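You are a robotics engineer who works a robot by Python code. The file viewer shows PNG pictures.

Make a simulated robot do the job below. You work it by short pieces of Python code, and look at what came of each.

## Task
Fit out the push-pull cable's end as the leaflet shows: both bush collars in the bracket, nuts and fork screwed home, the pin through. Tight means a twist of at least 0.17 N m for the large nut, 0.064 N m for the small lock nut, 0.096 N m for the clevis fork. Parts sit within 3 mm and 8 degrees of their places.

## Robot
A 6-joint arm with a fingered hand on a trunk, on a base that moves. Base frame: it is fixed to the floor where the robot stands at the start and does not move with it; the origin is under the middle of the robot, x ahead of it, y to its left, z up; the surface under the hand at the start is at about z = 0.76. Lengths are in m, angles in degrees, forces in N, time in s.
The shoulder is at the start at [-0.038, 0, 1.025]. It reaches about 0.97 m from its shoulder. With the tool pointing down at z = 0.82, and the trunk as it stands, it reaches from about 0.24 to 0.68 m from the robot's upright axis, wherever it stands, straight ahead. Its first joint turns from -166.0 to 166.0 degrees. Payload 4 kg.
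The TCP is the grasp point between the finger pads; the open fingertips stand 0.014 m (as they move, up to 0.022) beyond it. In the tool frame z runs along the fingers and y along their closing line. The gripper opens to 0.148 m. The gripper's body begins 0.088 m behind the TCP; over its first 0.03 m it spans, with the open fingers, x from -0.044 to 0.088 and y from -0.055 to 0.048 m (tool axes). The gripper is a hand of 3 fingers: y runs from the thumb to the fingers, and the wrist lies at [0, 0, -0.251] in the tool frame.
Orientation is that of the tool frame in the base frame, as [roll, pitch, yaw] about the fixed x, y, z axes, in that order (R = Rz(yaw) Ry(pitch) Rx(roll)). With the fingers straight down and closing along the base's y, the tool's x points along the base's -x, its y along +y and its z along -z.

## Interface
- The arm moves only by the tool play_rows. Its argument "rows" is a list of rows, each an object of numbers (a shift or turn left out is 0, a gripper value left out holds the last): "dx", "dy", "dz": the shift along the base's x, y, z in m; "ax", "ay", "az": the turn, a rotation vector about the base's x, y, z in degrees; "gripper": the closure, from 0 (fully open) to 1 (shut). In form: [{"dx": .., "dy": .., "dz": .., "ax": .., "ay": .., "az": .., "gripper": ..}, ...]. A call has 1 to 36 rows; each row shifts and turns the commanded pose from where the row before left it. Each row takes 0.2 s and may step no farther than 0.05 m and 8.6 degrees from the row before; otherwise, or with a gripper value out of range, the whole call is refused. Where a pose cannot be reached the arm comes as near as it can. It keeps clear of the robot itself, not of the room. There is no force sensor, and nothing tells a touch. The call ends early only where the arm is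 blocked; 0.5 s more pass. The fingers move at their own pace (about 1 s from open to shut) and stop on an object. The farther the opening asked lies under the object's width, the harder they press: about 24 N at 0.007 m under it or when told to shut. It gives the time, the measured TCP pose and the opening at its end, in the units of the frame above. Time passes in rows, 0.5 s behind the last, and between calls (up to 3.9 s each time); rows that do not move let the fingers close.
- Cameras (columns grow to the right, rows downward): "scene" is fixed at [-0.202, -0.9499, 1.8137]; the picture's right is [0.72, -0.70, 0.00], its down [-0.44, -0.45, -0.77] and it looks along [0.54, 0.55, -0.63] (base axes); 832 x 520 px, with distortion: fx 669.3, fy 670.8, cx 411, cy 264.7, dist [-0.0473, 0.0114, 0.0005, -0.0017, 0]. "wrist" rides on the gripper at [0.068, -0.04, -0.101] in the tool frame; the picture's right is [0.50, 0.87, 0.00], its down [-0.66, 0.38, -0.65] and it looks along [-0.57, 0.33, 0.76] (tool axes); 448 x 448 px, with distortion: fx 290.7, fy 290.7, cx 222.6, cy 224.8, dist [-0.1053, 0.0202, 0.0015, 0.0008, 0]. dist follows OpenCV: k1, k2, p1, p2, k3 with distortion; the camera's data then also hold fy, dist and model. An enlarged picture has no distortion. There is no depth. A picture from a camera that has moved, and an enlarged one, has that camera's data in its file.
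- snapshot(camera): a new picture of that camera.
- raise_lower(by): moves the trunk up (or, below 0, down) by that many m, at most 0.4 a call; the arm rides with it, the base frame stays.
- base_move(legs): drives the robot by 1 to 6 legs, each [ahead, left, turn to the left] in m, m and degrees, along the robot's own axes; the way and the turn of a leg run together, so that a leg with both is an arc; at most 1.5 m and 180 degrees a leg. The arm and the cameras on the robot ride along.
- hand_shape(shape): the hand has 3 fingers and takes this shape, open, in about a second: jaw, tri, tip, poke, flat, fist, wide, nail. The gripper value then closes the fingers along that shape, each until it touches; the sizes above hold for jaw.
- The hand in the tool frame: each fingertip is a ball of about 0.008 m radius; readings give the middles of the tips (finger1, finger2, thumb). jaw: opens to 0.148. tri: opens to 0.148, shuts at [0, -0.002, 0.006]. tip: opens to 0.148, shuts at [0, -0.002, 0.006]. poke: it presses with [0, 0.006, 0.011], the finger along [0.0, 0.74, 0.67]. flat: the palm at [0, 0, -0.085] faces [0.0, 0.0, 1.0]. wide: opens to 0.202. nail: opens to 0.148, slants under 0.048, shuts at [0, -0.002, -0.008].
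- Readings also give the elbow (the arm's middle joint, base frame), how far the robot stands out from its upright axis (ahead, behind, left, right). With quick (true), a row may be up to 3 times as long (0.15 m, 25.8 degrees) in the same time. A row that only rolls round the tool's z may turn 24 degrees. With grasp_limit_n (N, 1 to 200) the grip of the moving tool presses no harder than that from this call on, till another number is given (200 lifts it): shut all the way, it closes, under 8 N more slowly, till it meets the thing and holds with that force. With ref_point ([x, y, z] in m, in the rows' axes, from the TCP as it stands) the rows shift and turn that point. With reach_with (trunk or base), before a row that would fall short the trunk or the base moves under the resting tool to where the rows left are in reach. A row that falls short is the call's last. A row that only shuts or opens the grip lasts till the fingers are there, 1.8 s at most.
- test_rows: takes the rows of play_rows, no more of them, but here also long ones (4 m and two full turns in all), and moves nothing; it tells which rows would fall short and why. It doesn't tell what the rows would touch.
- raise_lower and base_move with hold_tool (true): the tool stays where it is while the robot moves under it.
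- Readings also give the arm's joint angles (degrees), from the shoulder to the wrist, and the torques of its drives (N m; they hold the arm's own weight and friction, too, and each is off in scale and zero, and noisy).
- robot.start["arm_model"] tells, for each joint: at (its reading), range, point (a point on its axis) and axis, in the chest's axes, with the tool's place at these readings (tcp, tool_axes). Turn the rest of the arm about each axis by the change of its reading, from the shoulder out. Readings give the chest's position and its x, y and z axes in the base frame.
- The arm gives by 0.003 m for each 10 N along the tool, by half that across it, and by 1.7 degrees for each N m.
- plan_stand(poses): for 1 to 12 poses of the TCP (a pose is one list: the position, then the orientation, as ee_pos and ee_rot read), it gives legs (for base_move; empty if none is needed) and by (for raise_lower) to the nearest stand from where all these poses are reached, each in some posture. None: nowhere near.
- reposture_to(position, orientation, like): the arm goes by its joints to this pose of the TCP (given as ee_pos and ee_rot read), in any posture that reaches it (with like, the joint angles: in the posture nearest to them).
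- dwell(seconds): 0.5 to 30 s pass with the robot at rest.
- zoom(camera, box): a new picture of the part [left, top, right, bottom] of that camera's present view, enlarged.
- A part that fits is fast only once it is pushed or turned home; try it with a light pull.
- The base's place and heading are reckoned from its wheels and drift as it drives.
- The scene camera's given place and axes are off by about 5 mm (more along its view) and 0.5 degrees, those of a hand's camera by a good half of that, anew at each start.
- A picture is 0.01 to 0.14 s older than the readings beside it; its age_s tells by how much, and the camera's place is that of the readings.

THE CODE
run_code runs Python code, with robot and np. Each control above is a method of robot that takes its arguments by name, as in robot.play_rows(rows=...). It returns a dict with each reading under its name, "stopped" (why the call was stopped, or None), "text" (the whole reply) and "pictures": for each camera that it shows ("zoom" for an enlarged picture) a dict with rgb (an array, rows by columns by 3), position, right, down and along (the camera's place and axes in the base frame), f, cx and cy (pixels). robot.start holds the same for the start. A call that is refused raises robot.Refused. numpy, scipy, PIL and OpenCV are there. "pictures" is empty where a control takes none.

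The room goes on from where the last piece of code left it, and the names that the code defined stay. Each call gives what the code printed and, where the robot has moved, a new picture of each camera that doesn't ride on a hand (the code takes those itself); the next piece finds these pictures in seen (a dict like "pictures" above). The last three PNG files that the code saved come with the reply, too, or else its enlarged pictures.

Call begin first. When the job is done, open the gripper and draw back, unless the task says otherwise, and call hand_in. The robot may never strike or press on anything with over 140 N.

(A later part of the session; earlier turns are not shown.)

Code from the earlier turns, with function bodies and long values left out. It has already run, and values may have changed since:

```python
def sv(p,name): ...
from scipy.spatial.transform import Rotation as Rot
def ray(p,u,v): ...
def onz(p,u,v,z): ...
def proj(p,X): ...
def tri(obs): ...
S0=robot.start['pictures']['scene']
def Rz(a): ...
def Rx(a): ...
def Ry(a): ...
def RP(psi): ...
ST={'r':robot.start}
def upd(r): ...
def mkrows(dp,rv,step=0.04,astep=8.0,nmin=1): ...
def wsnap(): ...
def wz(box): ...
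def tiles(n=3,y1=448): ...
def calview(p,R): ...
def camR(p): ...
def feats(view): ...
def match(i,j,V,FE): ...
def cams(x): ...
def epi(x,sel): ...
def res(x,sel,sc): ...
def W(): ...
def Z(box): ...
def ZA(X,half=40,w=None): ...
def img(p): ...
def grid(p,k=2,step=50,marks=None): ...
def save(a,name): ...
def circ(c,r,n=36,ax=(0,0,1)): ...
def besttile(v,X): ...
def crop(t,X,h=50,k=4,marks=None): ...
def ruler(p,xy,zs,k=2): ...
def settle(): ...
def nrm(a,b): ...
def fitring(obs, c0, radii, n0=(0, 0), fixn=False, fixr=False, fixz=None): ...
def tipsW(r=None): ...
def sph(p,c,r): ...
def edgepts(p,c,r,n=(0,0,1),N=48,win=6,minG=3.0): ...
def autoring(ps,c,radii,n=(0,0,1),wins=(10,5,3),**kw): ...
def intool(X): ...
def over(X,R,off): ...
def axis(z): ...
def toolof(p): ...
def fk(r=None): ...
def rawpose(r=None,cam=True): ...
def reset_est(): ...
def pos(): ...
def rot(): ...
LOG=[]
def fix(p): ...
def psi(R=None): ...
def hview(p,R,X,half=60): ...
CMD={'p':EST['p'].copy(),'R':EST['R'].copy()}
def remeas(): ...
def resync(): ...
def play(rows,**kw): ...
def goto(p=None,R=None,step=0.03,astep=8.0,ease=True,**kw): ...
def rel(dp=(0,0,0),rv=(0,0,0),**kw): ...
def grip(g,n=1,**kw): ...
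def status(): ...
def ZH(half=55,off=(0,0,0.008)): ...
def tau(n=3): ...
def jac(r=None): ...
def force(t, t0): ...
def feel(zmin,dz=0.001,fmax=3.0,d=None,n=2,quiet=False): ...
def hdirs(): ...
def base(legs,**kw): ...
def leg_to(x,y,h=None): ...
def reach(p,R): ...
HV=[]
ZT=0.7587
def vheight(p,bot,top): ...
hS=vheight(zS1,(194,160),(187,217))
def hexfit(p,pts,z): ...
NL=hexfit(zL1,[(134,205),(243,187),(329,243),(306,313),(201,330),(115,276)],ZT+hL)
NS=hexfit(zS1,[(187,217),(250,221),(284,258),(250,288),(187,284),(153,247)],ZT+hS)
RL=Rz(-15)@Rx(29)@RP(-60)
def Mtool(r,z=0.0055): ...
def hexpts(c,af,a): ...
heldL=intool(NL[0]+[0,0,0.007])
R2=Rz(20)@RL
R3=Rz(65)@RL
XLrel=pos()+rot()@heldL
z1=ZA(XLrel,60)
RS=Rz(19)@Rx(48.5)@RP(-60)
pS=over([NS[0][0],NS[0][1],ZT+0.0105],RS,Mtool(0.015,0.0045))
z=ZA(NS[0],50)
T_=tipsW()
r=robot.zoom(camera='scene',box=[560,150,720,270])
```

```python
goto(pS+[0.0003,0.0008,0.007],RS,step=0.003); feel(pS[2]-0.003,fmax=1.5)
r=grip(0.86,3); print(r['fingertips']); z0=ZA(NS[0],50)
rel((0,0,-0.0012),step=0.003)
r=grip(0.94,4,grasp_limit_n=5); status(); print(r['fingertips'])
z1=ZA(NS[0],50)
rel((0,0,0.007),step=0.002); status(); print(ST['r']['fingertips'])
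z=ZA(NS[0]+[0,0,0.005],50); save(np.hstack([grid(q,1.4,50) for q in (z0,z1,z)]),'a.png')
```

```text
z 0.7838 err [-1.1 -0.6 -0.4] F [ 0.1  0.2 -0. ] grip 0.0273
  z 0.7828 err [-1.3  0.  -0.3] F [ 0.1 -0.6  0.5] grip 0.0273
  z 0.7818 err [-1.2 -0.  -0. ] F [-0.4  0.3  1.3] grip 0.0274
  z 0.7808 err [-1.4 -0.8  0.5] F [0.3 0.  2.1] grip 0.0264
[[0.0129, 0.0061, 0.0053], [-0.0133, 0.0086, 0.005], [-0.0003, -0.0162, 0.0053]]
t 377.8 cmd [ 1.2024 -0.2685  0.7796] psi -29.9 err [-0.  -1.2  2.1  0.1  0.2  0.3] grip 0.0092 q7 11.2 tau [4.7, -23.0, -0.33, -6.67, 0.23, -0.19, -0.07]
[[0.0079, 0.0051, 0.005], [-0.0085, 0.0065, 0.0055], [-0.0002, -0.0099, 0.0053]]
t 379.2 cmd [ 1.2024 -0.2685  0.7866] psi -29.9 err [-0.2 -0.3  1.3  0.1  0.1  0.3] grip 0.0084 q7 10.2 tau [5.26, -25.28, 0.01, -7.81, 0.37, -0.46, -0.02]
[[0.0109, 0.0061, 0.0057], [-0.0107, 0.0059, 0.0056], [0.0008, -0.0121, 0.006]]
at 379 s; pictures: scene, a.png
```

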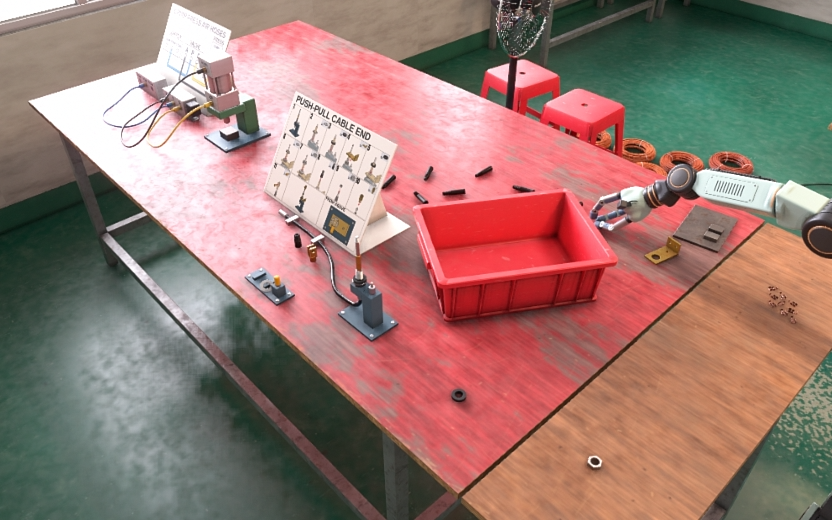

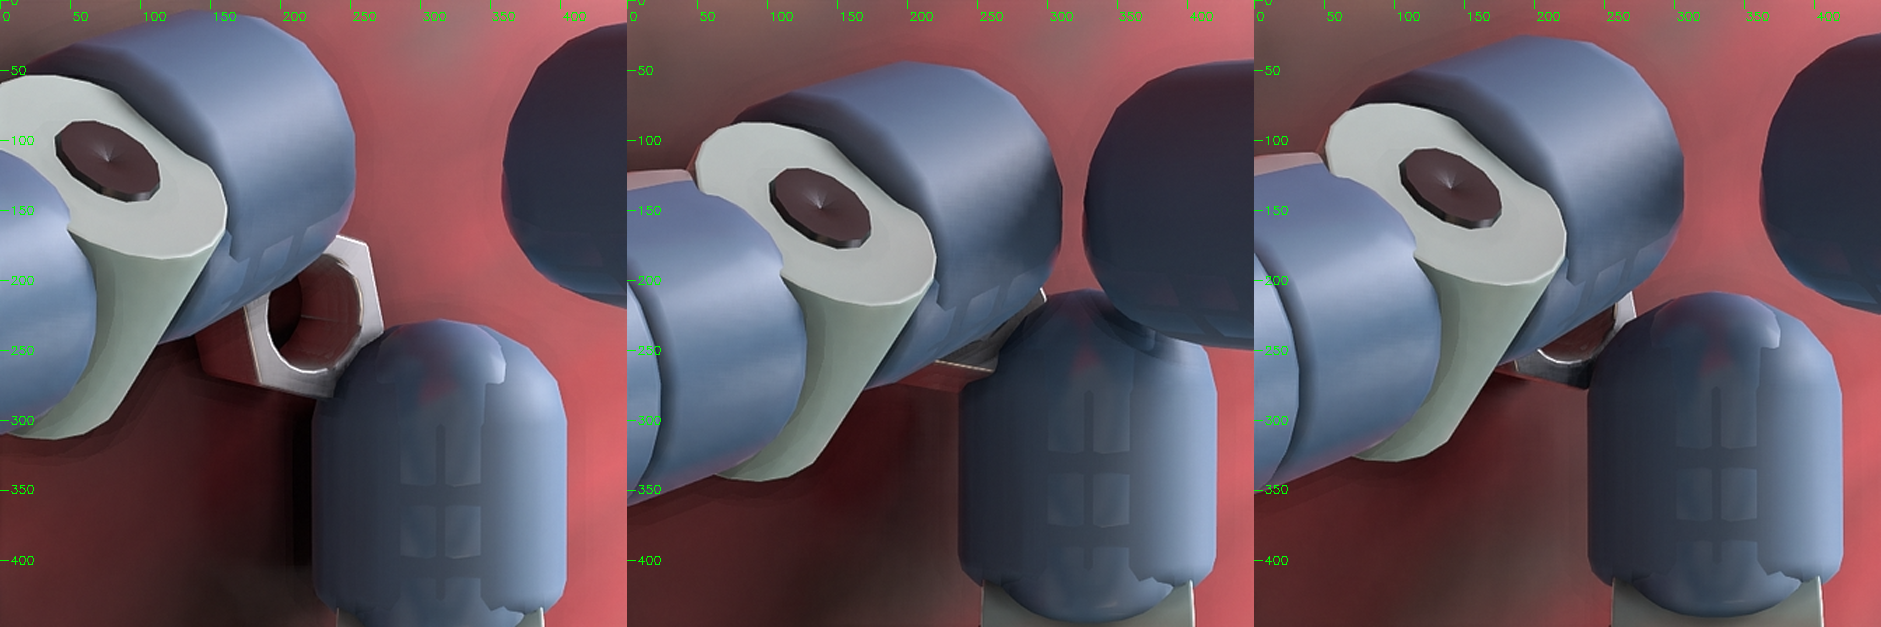

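```python
rel((0,0,0.008),step=0.002); status(); print(ST['r']['fingertips'])
z=ZA(NS[0],50); save(grid(z,2,50,[hexpts(*NS)]),'a.png')
r=robot.zoom(camera='scene',box=[570,195,650,250]); sv(r['pictures']['zoom'],'b.png')
```

```text
t 380.2 cmd [ 1.2024 -0.2685  0.7946] psi -29.9 err [-0.2 -0.9 -0.1  0.1  0.1  0.2] grip 0.0085 q7 9.0 tau [5.14, -25.08, -0.36, -7.86, 0.39, -0.35, 0.0]
[[0.0109, 0.0061, 0.0057], [-0.0107, 0.0059, 0.0056], [0.0008, -0.0121, 0.006]]
at 380 s; pictures: scene, a.png, b.png
```

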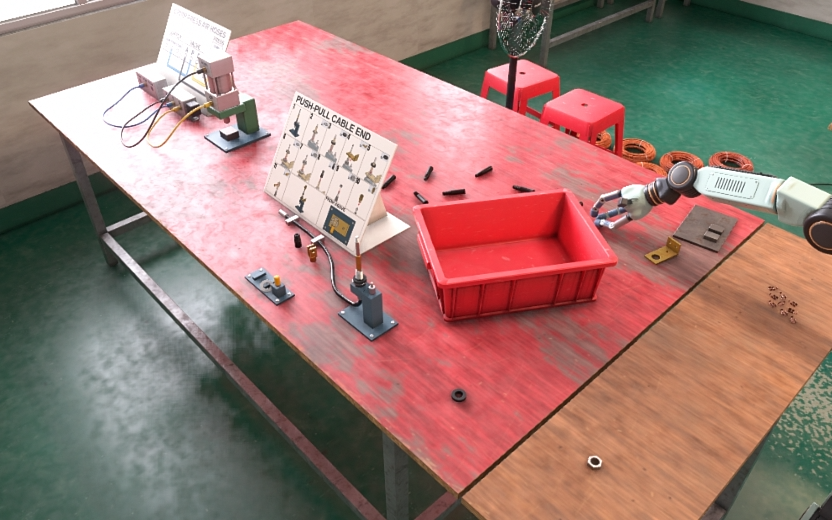

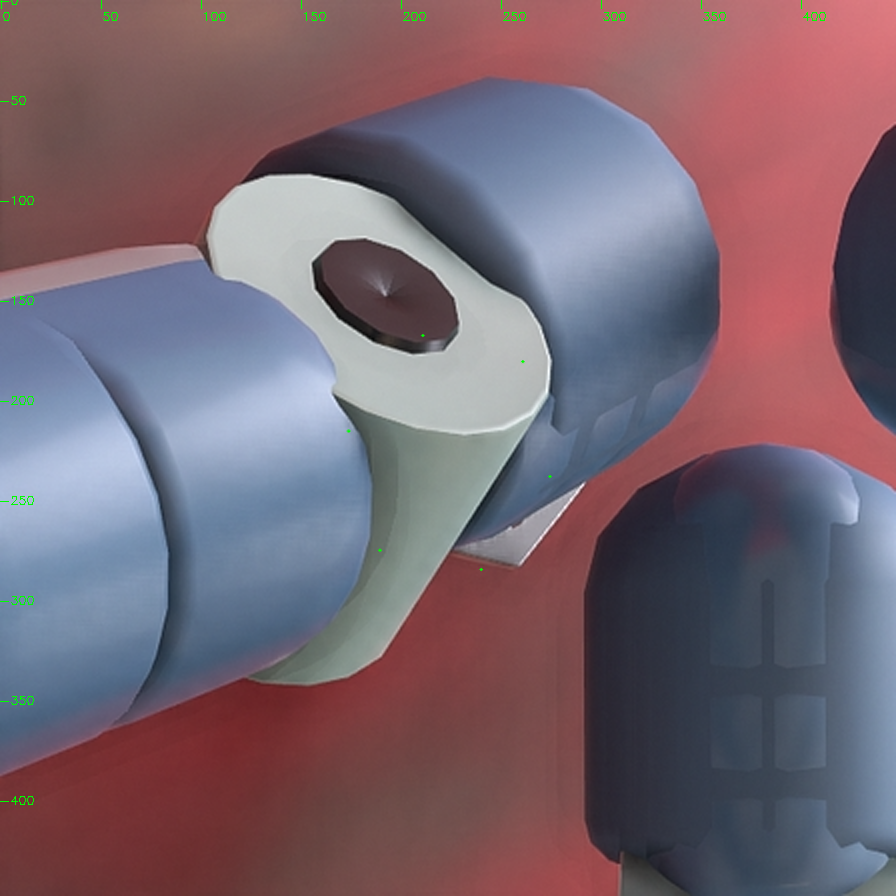

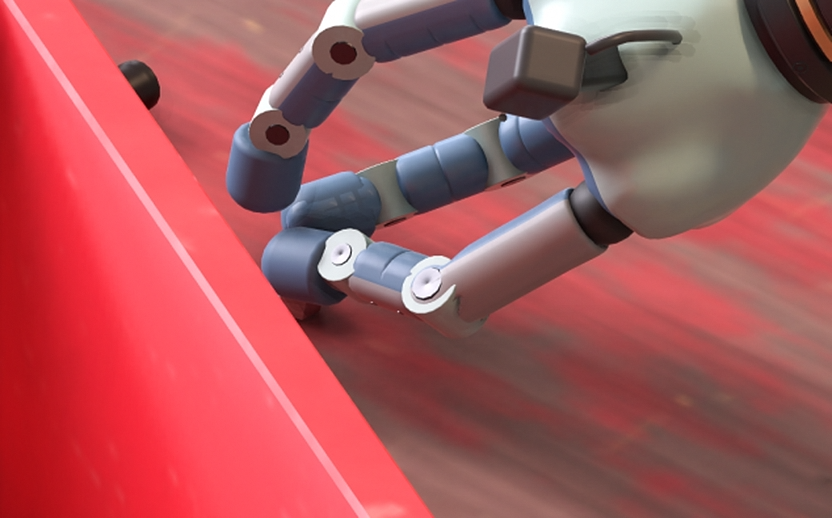

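```python
rel((0,0,0.015),step=0.005)
print('rim',tri([(S0,567,188),(S0,567,188)])[0] if False else '')
for zz in (0.86,0.88): print(zz,[np.round(onz(w_,u,v,zz),3)[:2] for w_,u,v in ((HV[0],0,0),)] if False else '')
R4=Rz(-6)@Rx(50)@RP(-60)
p4=over([NS[0][0]+0.002,NS[0][1]+0.016,ZT+0.0115],R4,Mtool(0.011,0.0055))
print(p4,reach(p4,R4),reach(p4+[0,0,0.03],R4))
goto((1.215,-0.30,0.84),Rz(5)@Rx(50)@RP(-60),step=0.015,astep=4); w=W(); save(grid(w,2,50),'a.png')
print('camera',w['position'])
```

```text
rim 
0.86 
0.88 
[ 1.2046 -0.2555  0.7779] every row is in reach every row is in reach
camera [ 1.1502 -0.3616  0.9359]
at 383 s; pictures: scene, a.png
```

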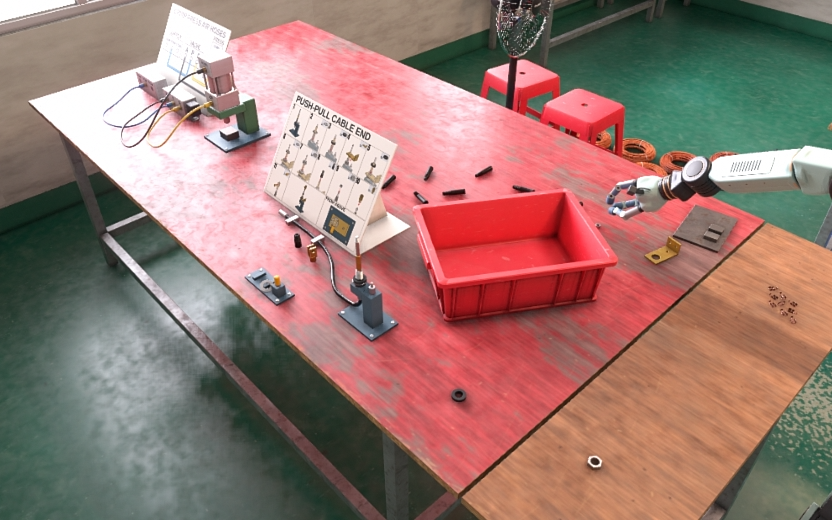

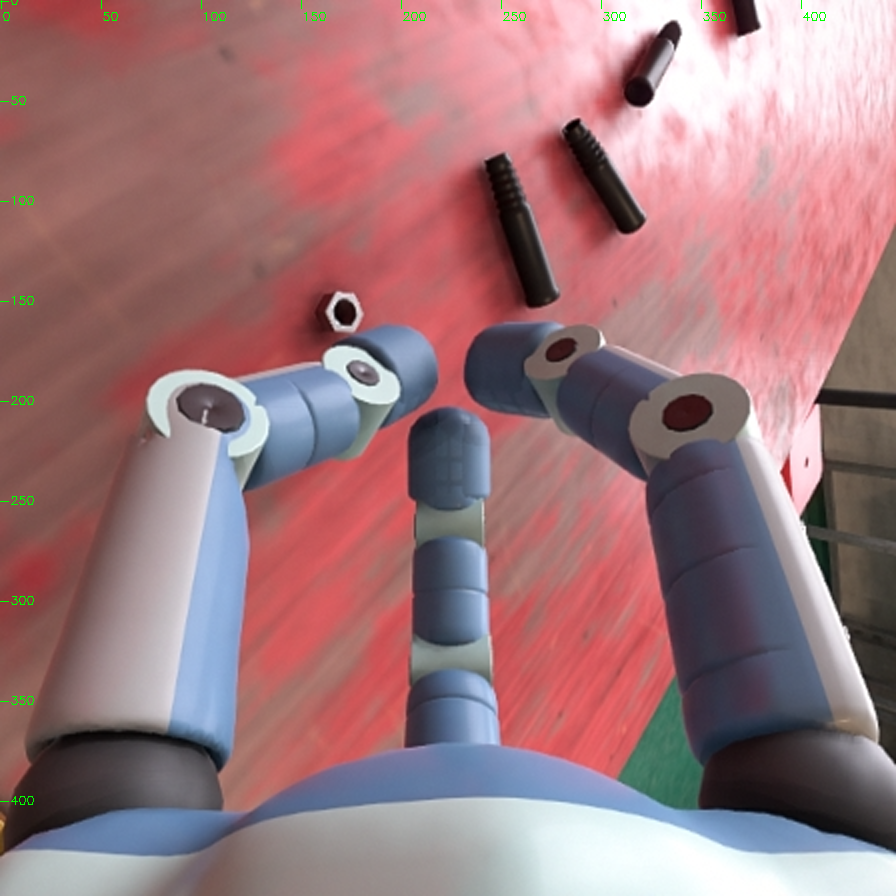

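```python
Xn=onz(w,172,156,ZT+hS); print(Xn)
p4=over([Xn[0]+0.0015,Xn[1]+0.016,ZT+0.0115],R4,Mtool(0.011,0.0055))
grip(0.94,1,grasp_limit_n=8)
goto(p4+[0,0,0.03],R4,step=0.01,astep=3); goto(p4+[0,0,0.008],R4,step=0.004); status()
feel(p4[2]-0.003,fmax=1.5); rel((0,0,0.002))
z0=ZH(60,(-0.01,-0.005,0))
rel((-0.005,-0.04,0),step=0.004); status()
z=ZH(60,(-0.01,-0.005,0)); save(np.hstack([grid(q,2,50) for q in (z0,z)]),'a.png')
r=robot.zoom(camera='scene',box=[570,195,660,260]); sv(r['pictures']['zoom'],'b.png')
```

```text
[ 1.2034 -0.2687  0.7663]
t 386.6 cmd [ 1.2048 -0.2533  0.7859] psi -54.1 err [-0.1 -1.4  0.6  0.2 -0.2 -0.1] grip 0.0085 q7 71.5 tau [5.11, -26.15, 0.14, -7.58, 0.03, -0.93, 0.01]
  z 0.7849 err [-0.  -1.4  1. ] F [ 0.2 -0.4  0.1] grip 0.0085
  z 0.7839 err [-0.7 -1.4  0.4] F [ 0.2 -0.8  0.4] grip 0.0085
  z 0.7829 err [-0.8 -1.4  0.9] F [ 0.1 -0.6  0.2] grip 0.0085
  z 0.7819 err [-1.  -0.6  2. ] F [-0.2 -1.2  0.7] grip 0.0085
  z 0.7809 err [-1.1 -0.7  0.7] F [ 0.1 -0.2  0.1] grip 0.0085
  z 0.7799 err [-1.4  0.   0. ] F [-0.2 -0.9  0.5] grip 0.0085
  z 0.7789 err [0.1 0.8 0.3] F [-0.  -0.6  0.2] grip 0.0085
  z 0.7779 err [-0.4 -0.1  0.9] F [0.1 1.4 0.3] grip 0.0087
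  z 0.7769 err [-0.5 -0.   1.7] F [-0.7 -0.2  2. ] grip 0.0087
t 398.4 cmd [ 1.1998 -0.2933  0.7789] psi -54.1 err [-0.7 -0.7  0.2  0.2 -0.2 -0.2] grip 0.0103 q7 72.3 tau [5.14, -24.67, -0.04, -6.82, -0.01, -0.85, 0.01]
at 398 s; pictures: scene, a.png, b.png
```

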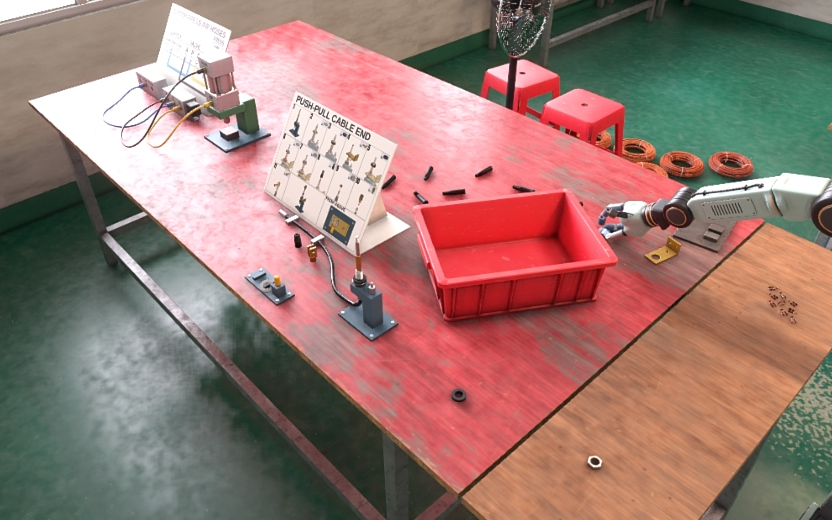

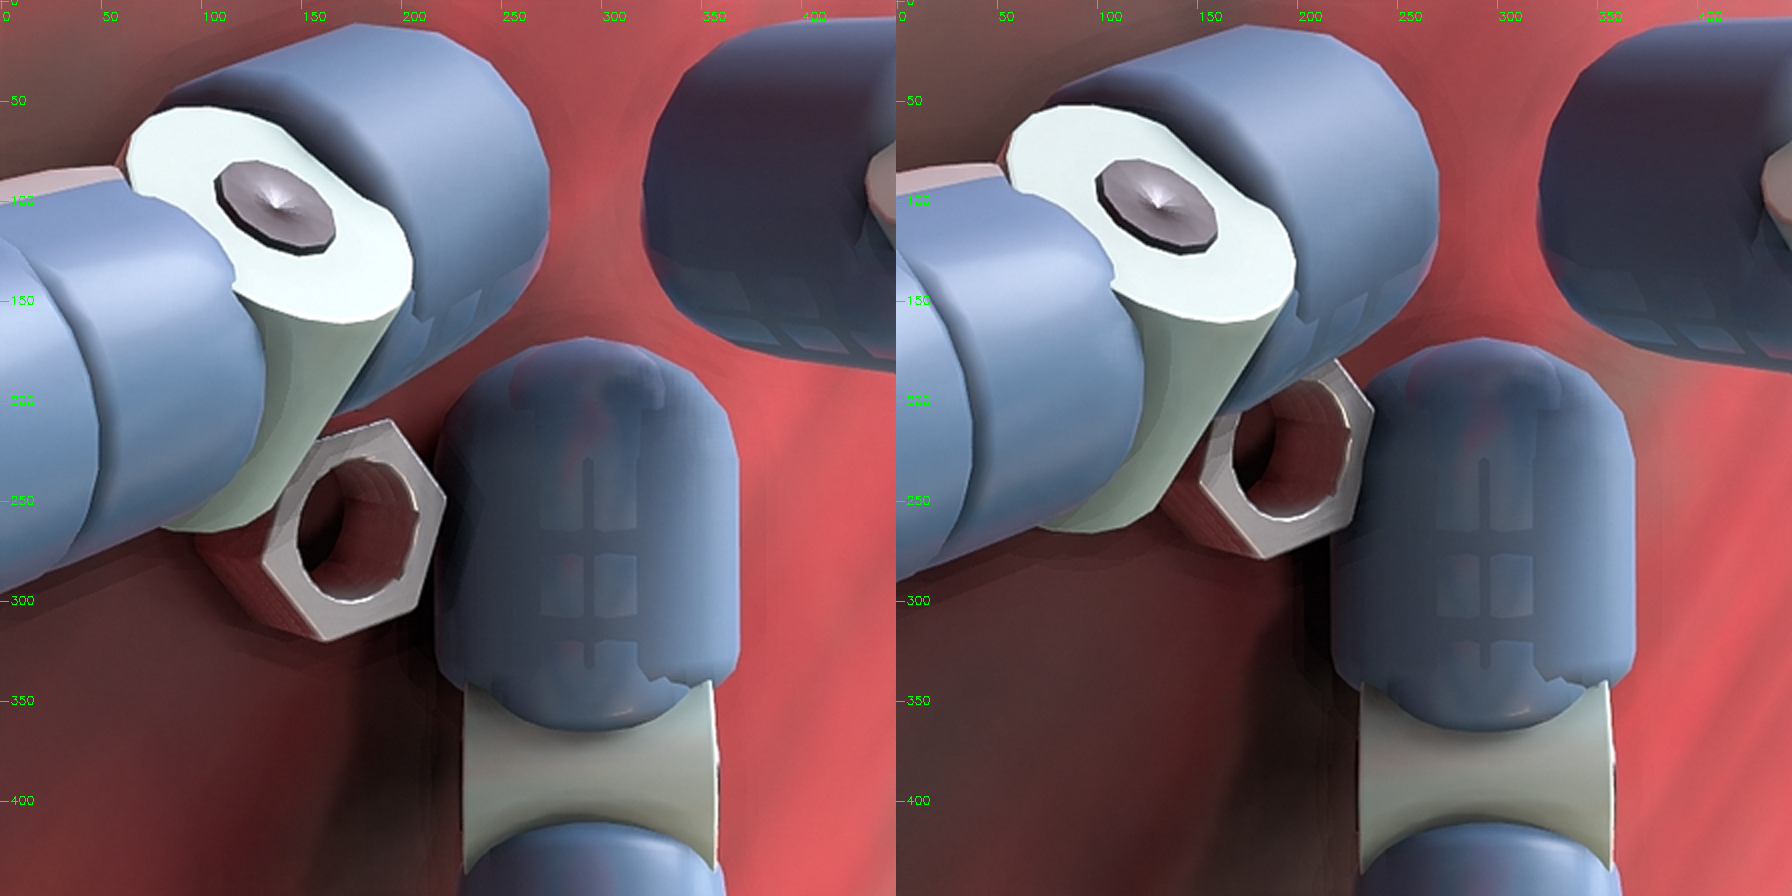

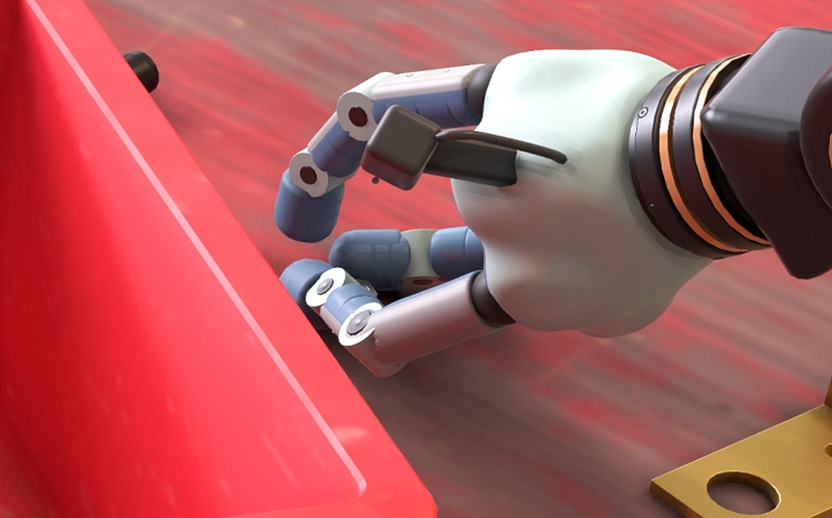

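```python
Mt=Mtool(0.012,0.0057); Mw=CMD['p']+CMD['R']@Mt; print(Mw)
def drag(xy,h,t,n):
    M0=CMD['p']+CMD['R']@Mt; Rs=CMD['R'].copy(); Re=Rz(h)@Rx(t)@RP(-60); rv=Rot.from_matrix(Re@Rs.T).as_rotvec(); rows=[]; p,R=CMD['p'].copy(),Rs
    for k in range(1,n+1):
        Rk=Rot.from_rotvec(rv*k/n).as_matrix()@Rs; pk=over(M0+(np.r_[xy,M0[2]]-M0)*k/n,Rk,Mt)
        rows+=mkrows(pk-p,Rot.from_matrix(Rk@R.T).as_rotvec(degrees=True),1,90); p,R=pk,Rk
    play(rows+[dict(dx=0.0)]); status(); return ZH(60,(-0.01,-0.005,0))
za=drag((1.19,-0.33),-15,42,10)
zb=drag((1.15,-0.385),-26,36,16)
save(np.hstack([grid(q,2,50) for q in (za,zb)]),'a.png')
r=robot.zoom(camera='scene',box=[590,205,690,280]); sv(r['pictures']['zoom'],'b.png')
```

```text
[ 1.1999 -0.2928  0.7707]
t 400.9 cmd [ 1.1902 -0.3294  0.7789] psi -67.2 err [-1.4 -0.6  0.2  0.1  0.1  0.1] grip 0.0084 q7 97.5 tau [5.29, -23.81, -0.05, -7.05, -0.05, -0.43, -0.02]
t 404.4 cmd [ 1.1507 -0.3836  0.7788] psi -80.5 err [-1.8 -0.7 -0.6  0.3  0.  -0. ] grip 0.0089 q7 119.6 tau [4.38, -22.5, 0.1, -5.44, -0.12, -0.06, -0.03]
at 404 s; pictures: scene, a.png, b.png
```

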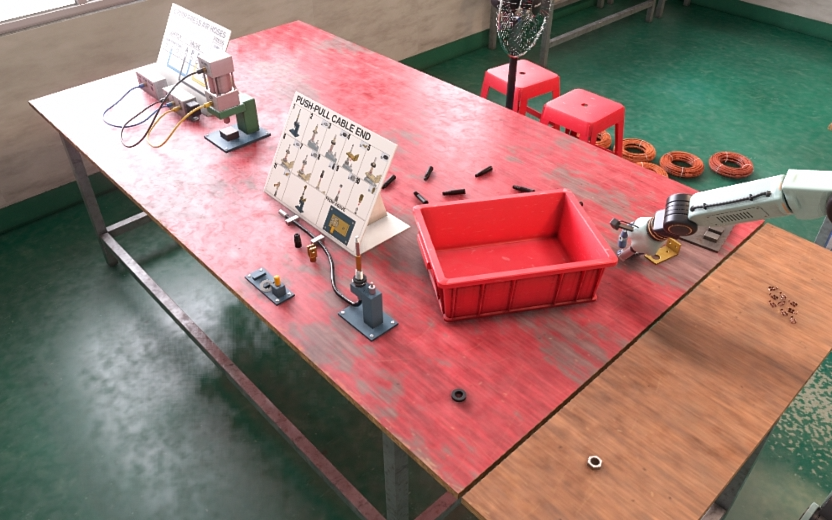

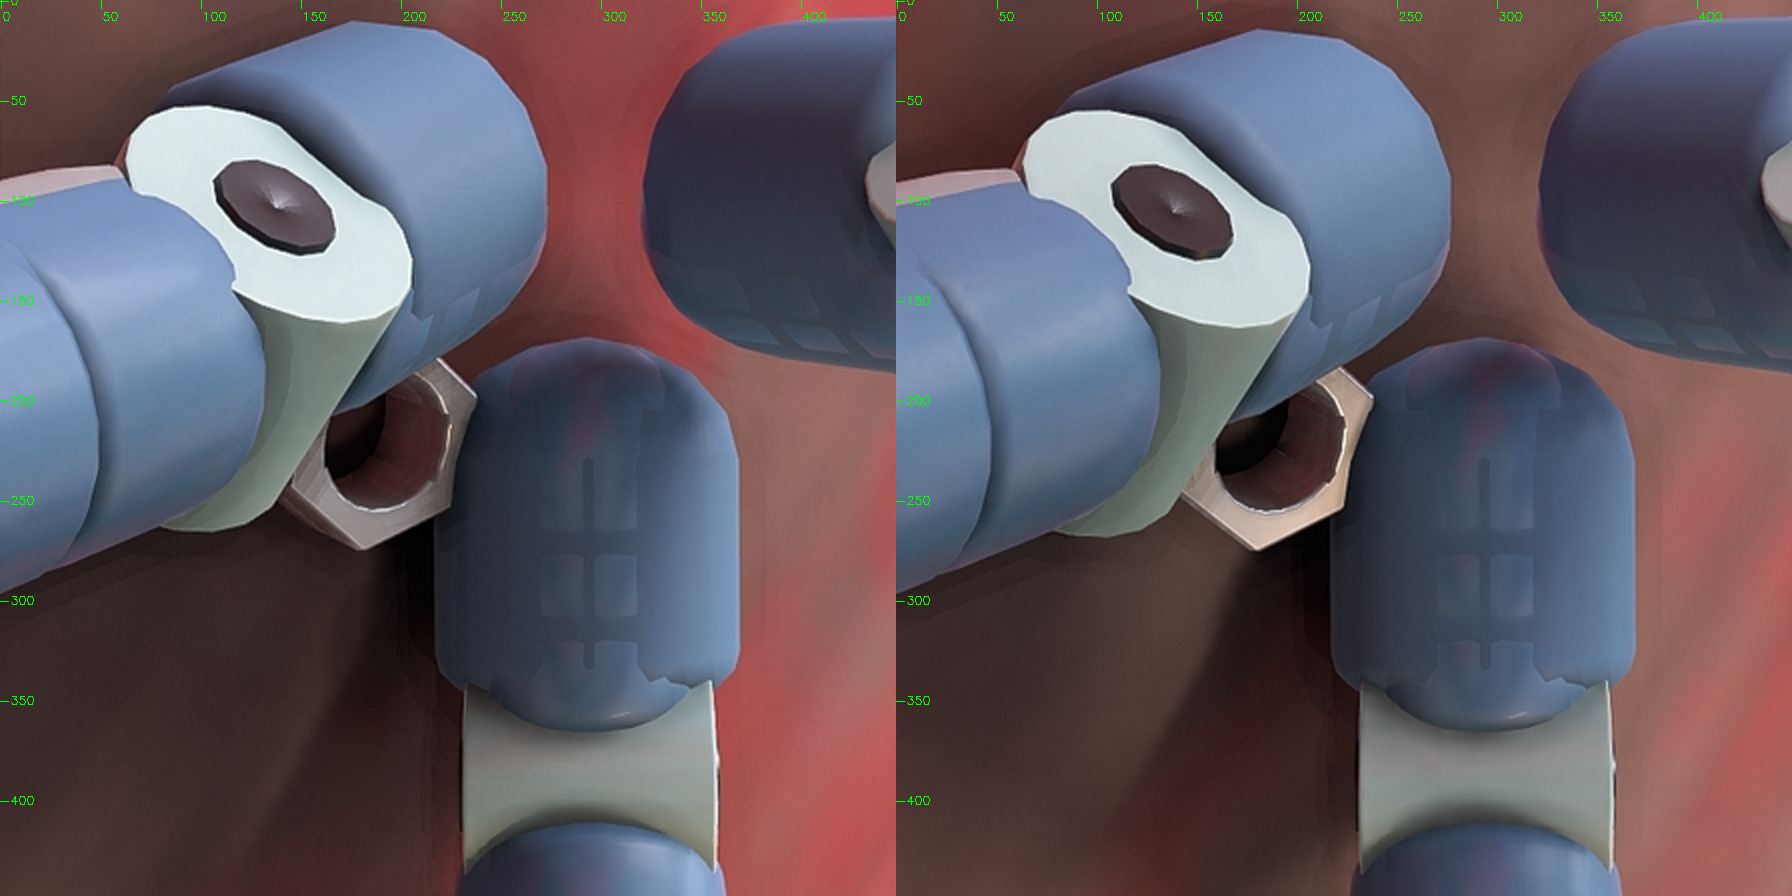

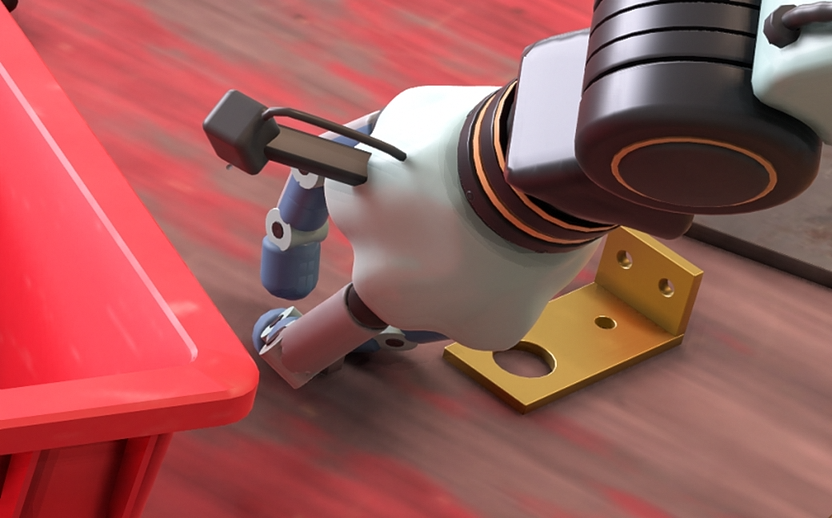

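```python
za=drag((1.118,-0.452),-23,32,16)
zb=drag((1.108,-0.478),-20,30,8)
rel((0.001,0.004,0.003),step=0.002); rel((0,0,0.06),step=0.01)
goto((1.108,-0.49,0.86),RP(-60),step=0.015,astep=5)
upd(robot.hand_shape(shape='nail')); grip(0.82,4)
goto((1.106,-0.487,0.80),RP(-60),step=0.012); status()
w=W(); z=ZA(np.array([1.105,-0.486,0.766]),45,w); save(grid(z,2,50),'a.png')
```

```text
t 408.0 cmd [ 1.1188 -0.4501  0.7787] psi -78.8 err [-2.7 -2.1  0.9  0.2 -0.2 -0. ] grip 0.0089 q7 120.4 tau [4.91, -21.67, -0.02, -5.93, -0.05, -0.14, -0.06]
t 409.9 cmd [ 1.1088 -0.4758  0.7786] psi -76.3 err [-0.6 -1.8  0.   0.1 -0.2 -0.2] grip 0.0089 q7 115.0 tau [3.73, -20.6, 0.12, -5.83, 0.07, -0.1, -0.07]
t 421.3 cmd [ 1.106 -0.487  0.8  ] psi -60.0 err [-2.4 -1.2  0.   0.  -0.1 -0.2] grip 0.0272 q7 62.4 tau [4.61, -23.36, 0.02, -6.47, 0.12, -0.05, -0.06]
at 421 s; pictures: scene, a.png
```

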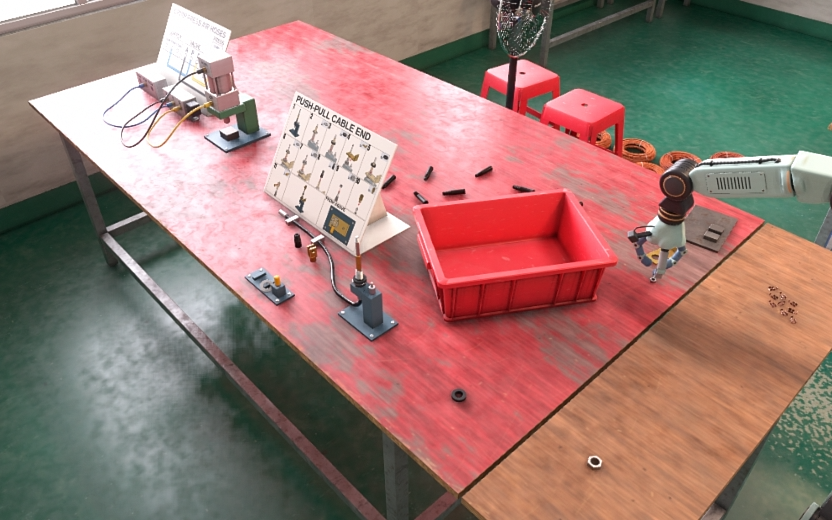

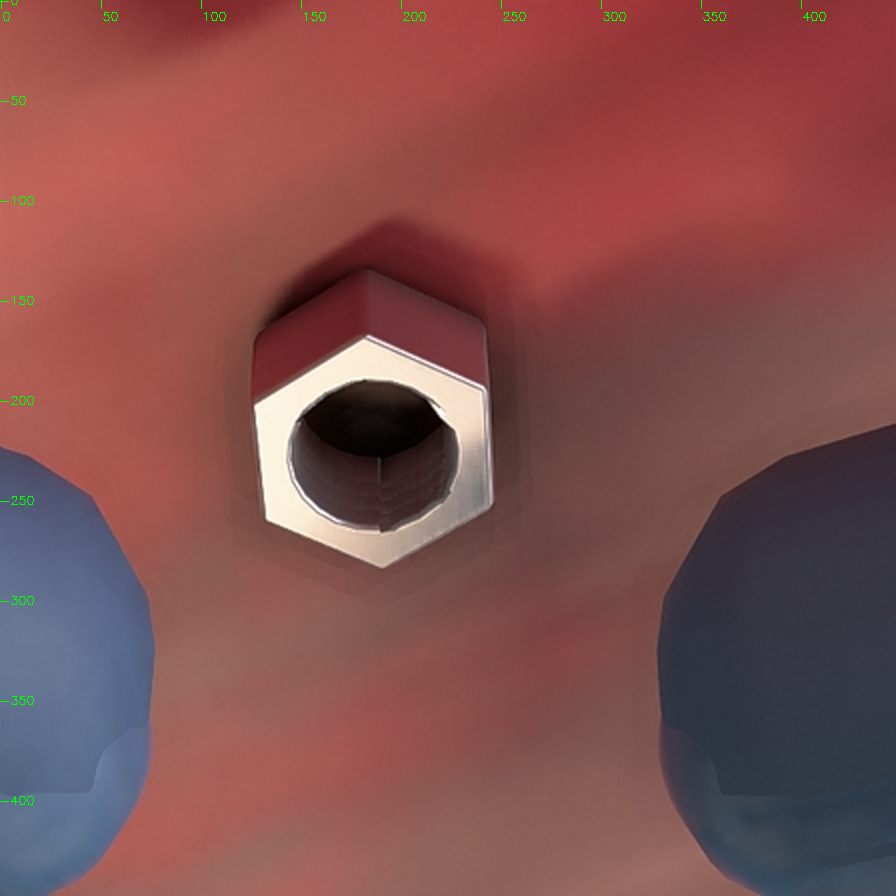

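```python
NS2=hexfit(z,[(183,168),(243,195),(246,251),(191,283),(133,260),(128,203)],ZT+hS); print(NS2)
def bias(n=3): return np.r_[np.mean([l[:2] for l in LOG[-n:]],0)/1000,0]
def nearpsi(a,near,per=60): return near+((a-near+per/2)%per-per/2)
ps=nearpsi(NS2[2],-60); print(ps,bias())
goto(np.r_[NS2[0][:2],0.775]-bias(),RP(ps),step=0.006,astep=5); status()
goto(np.r_[NS2[0][:2],0.765]-bias(2),RP(ps),step=0.004); status()
z0=ZH(45,(0,0,-0.003))
feel(0.756,fmax=2.0)
z1=ZH(45,(0,0,-0.005))
save(np.hstack([grid(q,2,50,[hexpts(*NS2),circ(np.r_[q['tp'][:2],NS2[0][2]],0.0042,16)]) for q in (z0,z1)]),'a.png')
```

```text
(array([ 1.103 , -0.4897,  0.7663]), np.float64(0.012426851931051672), np.float64(-25.91912875992249))
-85.91912875992249 [-0.0026 -0.0015  0.    ]
t 423.2 cmd [ 1.1057 -0.4883  0.775 ] psi -85.9 err [-2.3 -1.9  0.5 -0.1 -0.   0.1] grip 0.0272 q7 88.0 tau [5.12, -23.81, -0.04, -6.42, 0.11, 0.0, -0.07]
t 424.1 cmd [ 1.1054 -0.4882  0.765 ] psi -85.9 err [-1.5 -1.1  0.1 -0.2 -0.   0.1] grip 0.0272 q7 87.9 tau [4.68, -23.62, 0.05, -6.32, 0.13, -0.08, -0.06]
  z 0.7640 err [-1.6 -1.1  0.2] F [ 0.   0.  -0.1] grip 0.0272
  z 0.7630 err [-0.7 -0.7 -0.2] F [ 0.1 -0.1 -0.1] grip 0.0272
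  z 0.7620 err [-0.8 -1.2  0.3] F [ 0.1  0.  -0.2] grip 0.0272
  z 0.7610 err [-1.1 -1.6 -0.1] F [ 0.2 -0.2 -0.2] grip 0.0272
  z 0.7600 err [-1.9 -2.1  0.3] F [ 0.1  0.  -0.2] grip 0.0272
  z 0.7590 err [-2.5 -0.7  0.7] F [ 0.1 -0.  -0.2] grip 0.0272
  z 0.7580 err [-2.7 -0.7  1.5] F [-0.1  0.   2.3] grip 0.0269
at 431 s; pictures: scene, a.png
```

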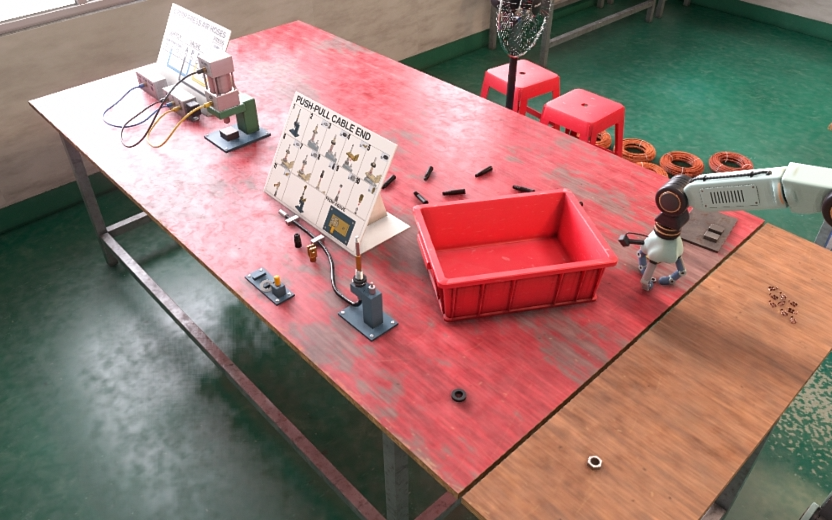

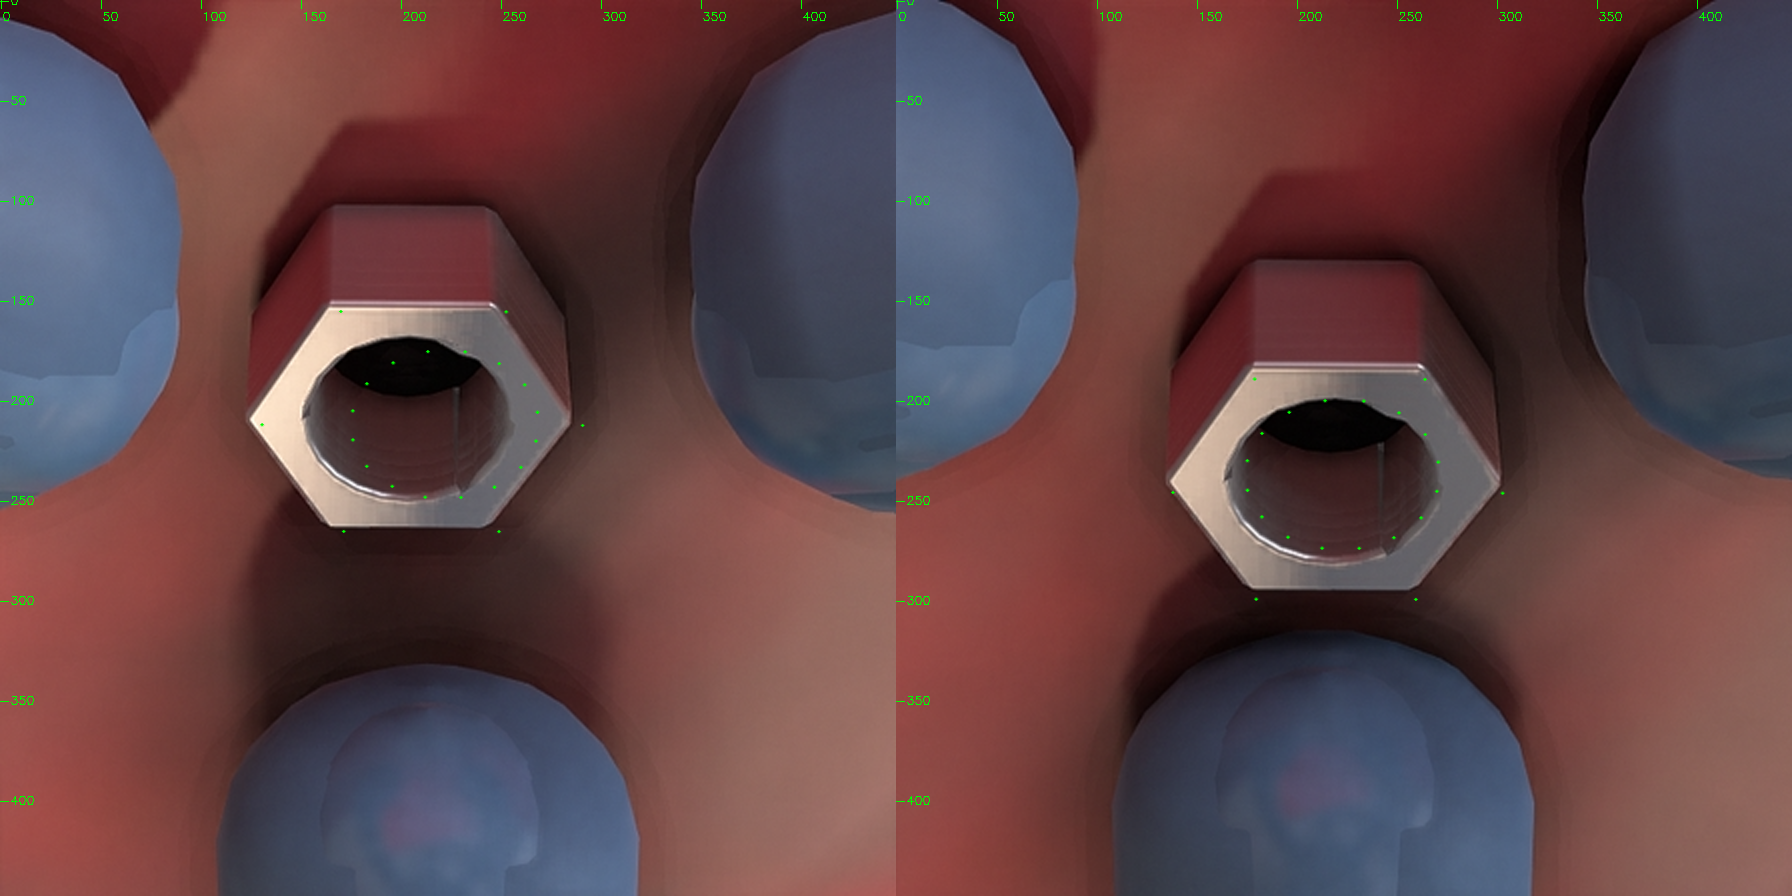

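```python
rel((0,0,0.0005))
r=grip(1.0,4,grasp_limit_n=5); status(); print(r['fingertips'])
z0=ZH(45,(0,0,-0.005))
rel((0,0,0.012),step=0.004); rel((0,0,0.015),step=0.008); status(); print(ST['r']['fingertips'])
z1=ZH(45,(0,0,-0.005))
save(np.hstack([grid(q,2,50) for q in (z0,z1)]),'a.png')
```

```text
t 432.4 cmd [ 1.1054 -0.4882  0.7585] psi -85.9 err [-2.5 -1.3  0.6 -0.1 -0.   0.1] grip 0.0121 q7 88.0 tau [4.65, -22.71, 0.0, -5.97, 0.09, 0.0, -0.03]
[[0.0107, 0.0057, -0.0089], [-0.0112, 0.006, -0.0094], [-0.0007, -0.0133, -0.0096]]
t 434.6 cmd [ 1.1054 -0.4882  0.7855] psi -85.9 err [-2.2 -1.5  0.1 -0.1 -0.   0.1] grip 0.0113 q7 88.0 tau [4.91, -22.82, 0.11, -6.97, 0.07, 0.12, -0.05]
[[0.0107, 0.0057, -0.0089], [-0.0112, 0.006, -0.0094], [-0.0007, -0.0133, -0.0096]]
at 435 s; pictures: scene, a.png
```

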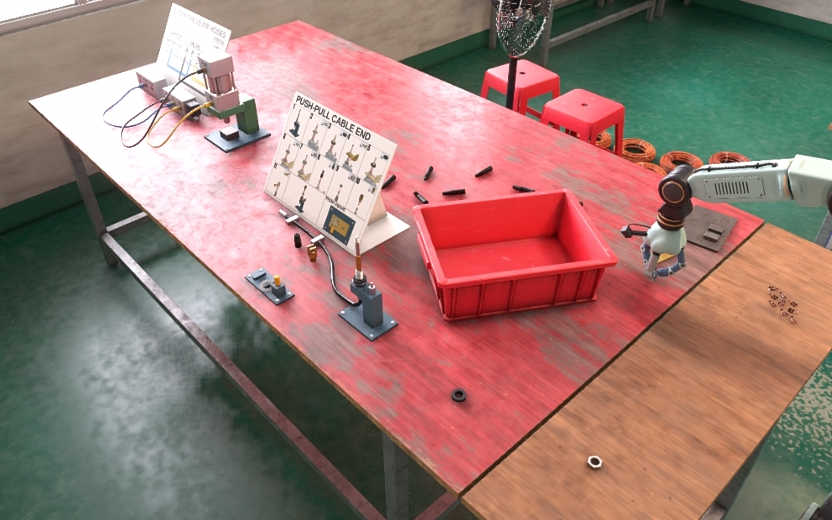

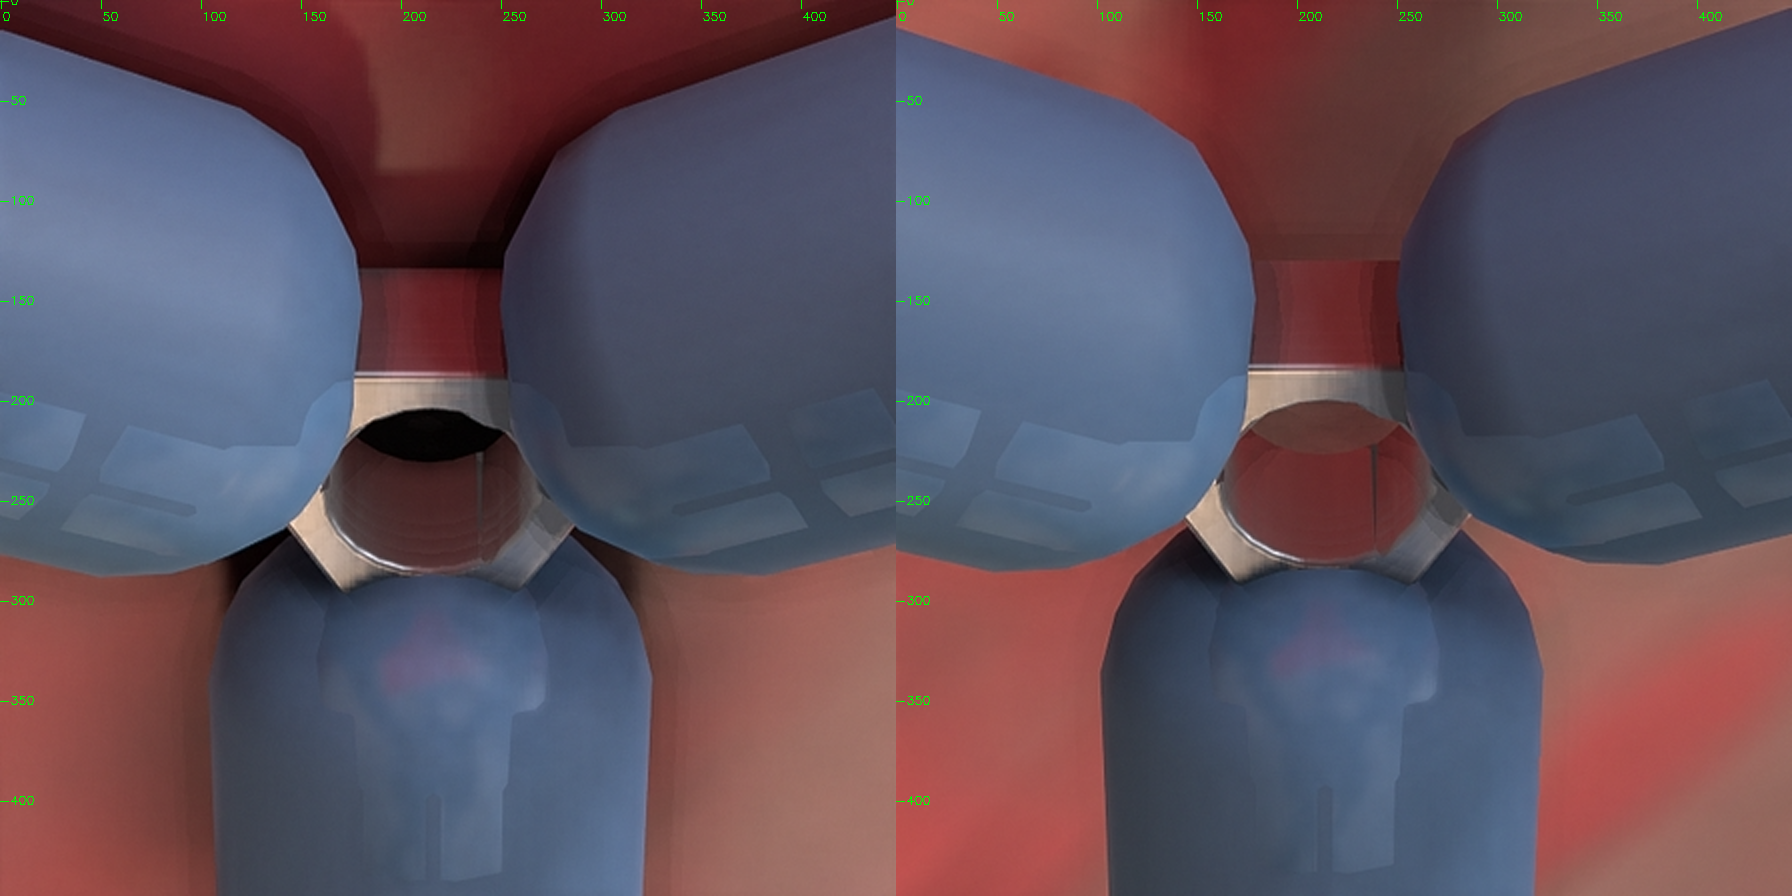

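```python
goto((1.09,-0.62,0.795),step=0.015); goto((0.88,-0.70,0.795),RP(-60),step=0.015,astep=3)
print(reach((0.655,-0.735,0.76),RP(-40)))
goto((0.655,-0.735,0.795),RP(-40),step=0.015,astep=3); goto((0.655,-0.735,0.764),step=0.006); status()
feel(0.752,fmax=1.8)
grip(0.82,3); XSrel=pos(); rel((0,0,0.035),step=0.007)
z=ZA(XSrel+[0,0,0.005],45); save(grid(z,1.5,50),'a.png')
rel((0,0,0.06),step=0.02)
```

```text
every row is in reach
t 446.7 cmd [ 0.655 -0.735  0.764] psi -40.0 err [-2.2 -0.4 -0.8  0.1 -0.1 -0.1] grip 0.0112 q7 88.8 tau [3.24, -24.02, -0.03, -6.88, 0.11, -0.03, -0.09]
  z 0.7630 err [-2.3 -0.4  0.3] F [0.  0.2 0. ] grip 0.0118
  z 0.7620 err [-2.7 -0.8  0.1] F [-0.1 -0.   0.2] grip 0.0118
  z 0.7610 err [-2.9 -0.7 -0.5] F [0.1 0.  0.4] grip 0.0118
  z 0.7600 err [-3.  -0.7  0.6] F [ 0.1  0.1 -0. ] grip 0.0118
  z 0.7590 err [-2.5 -0.8  0.2] F [0.1 0.1 0.9] grip 0.0118
  z 0.7580 err [-2.5 -0.7  1.1] F [ 0.3 -0.   2.7] grip 0.0119
at 457 s; pictures: scene, a.png
```

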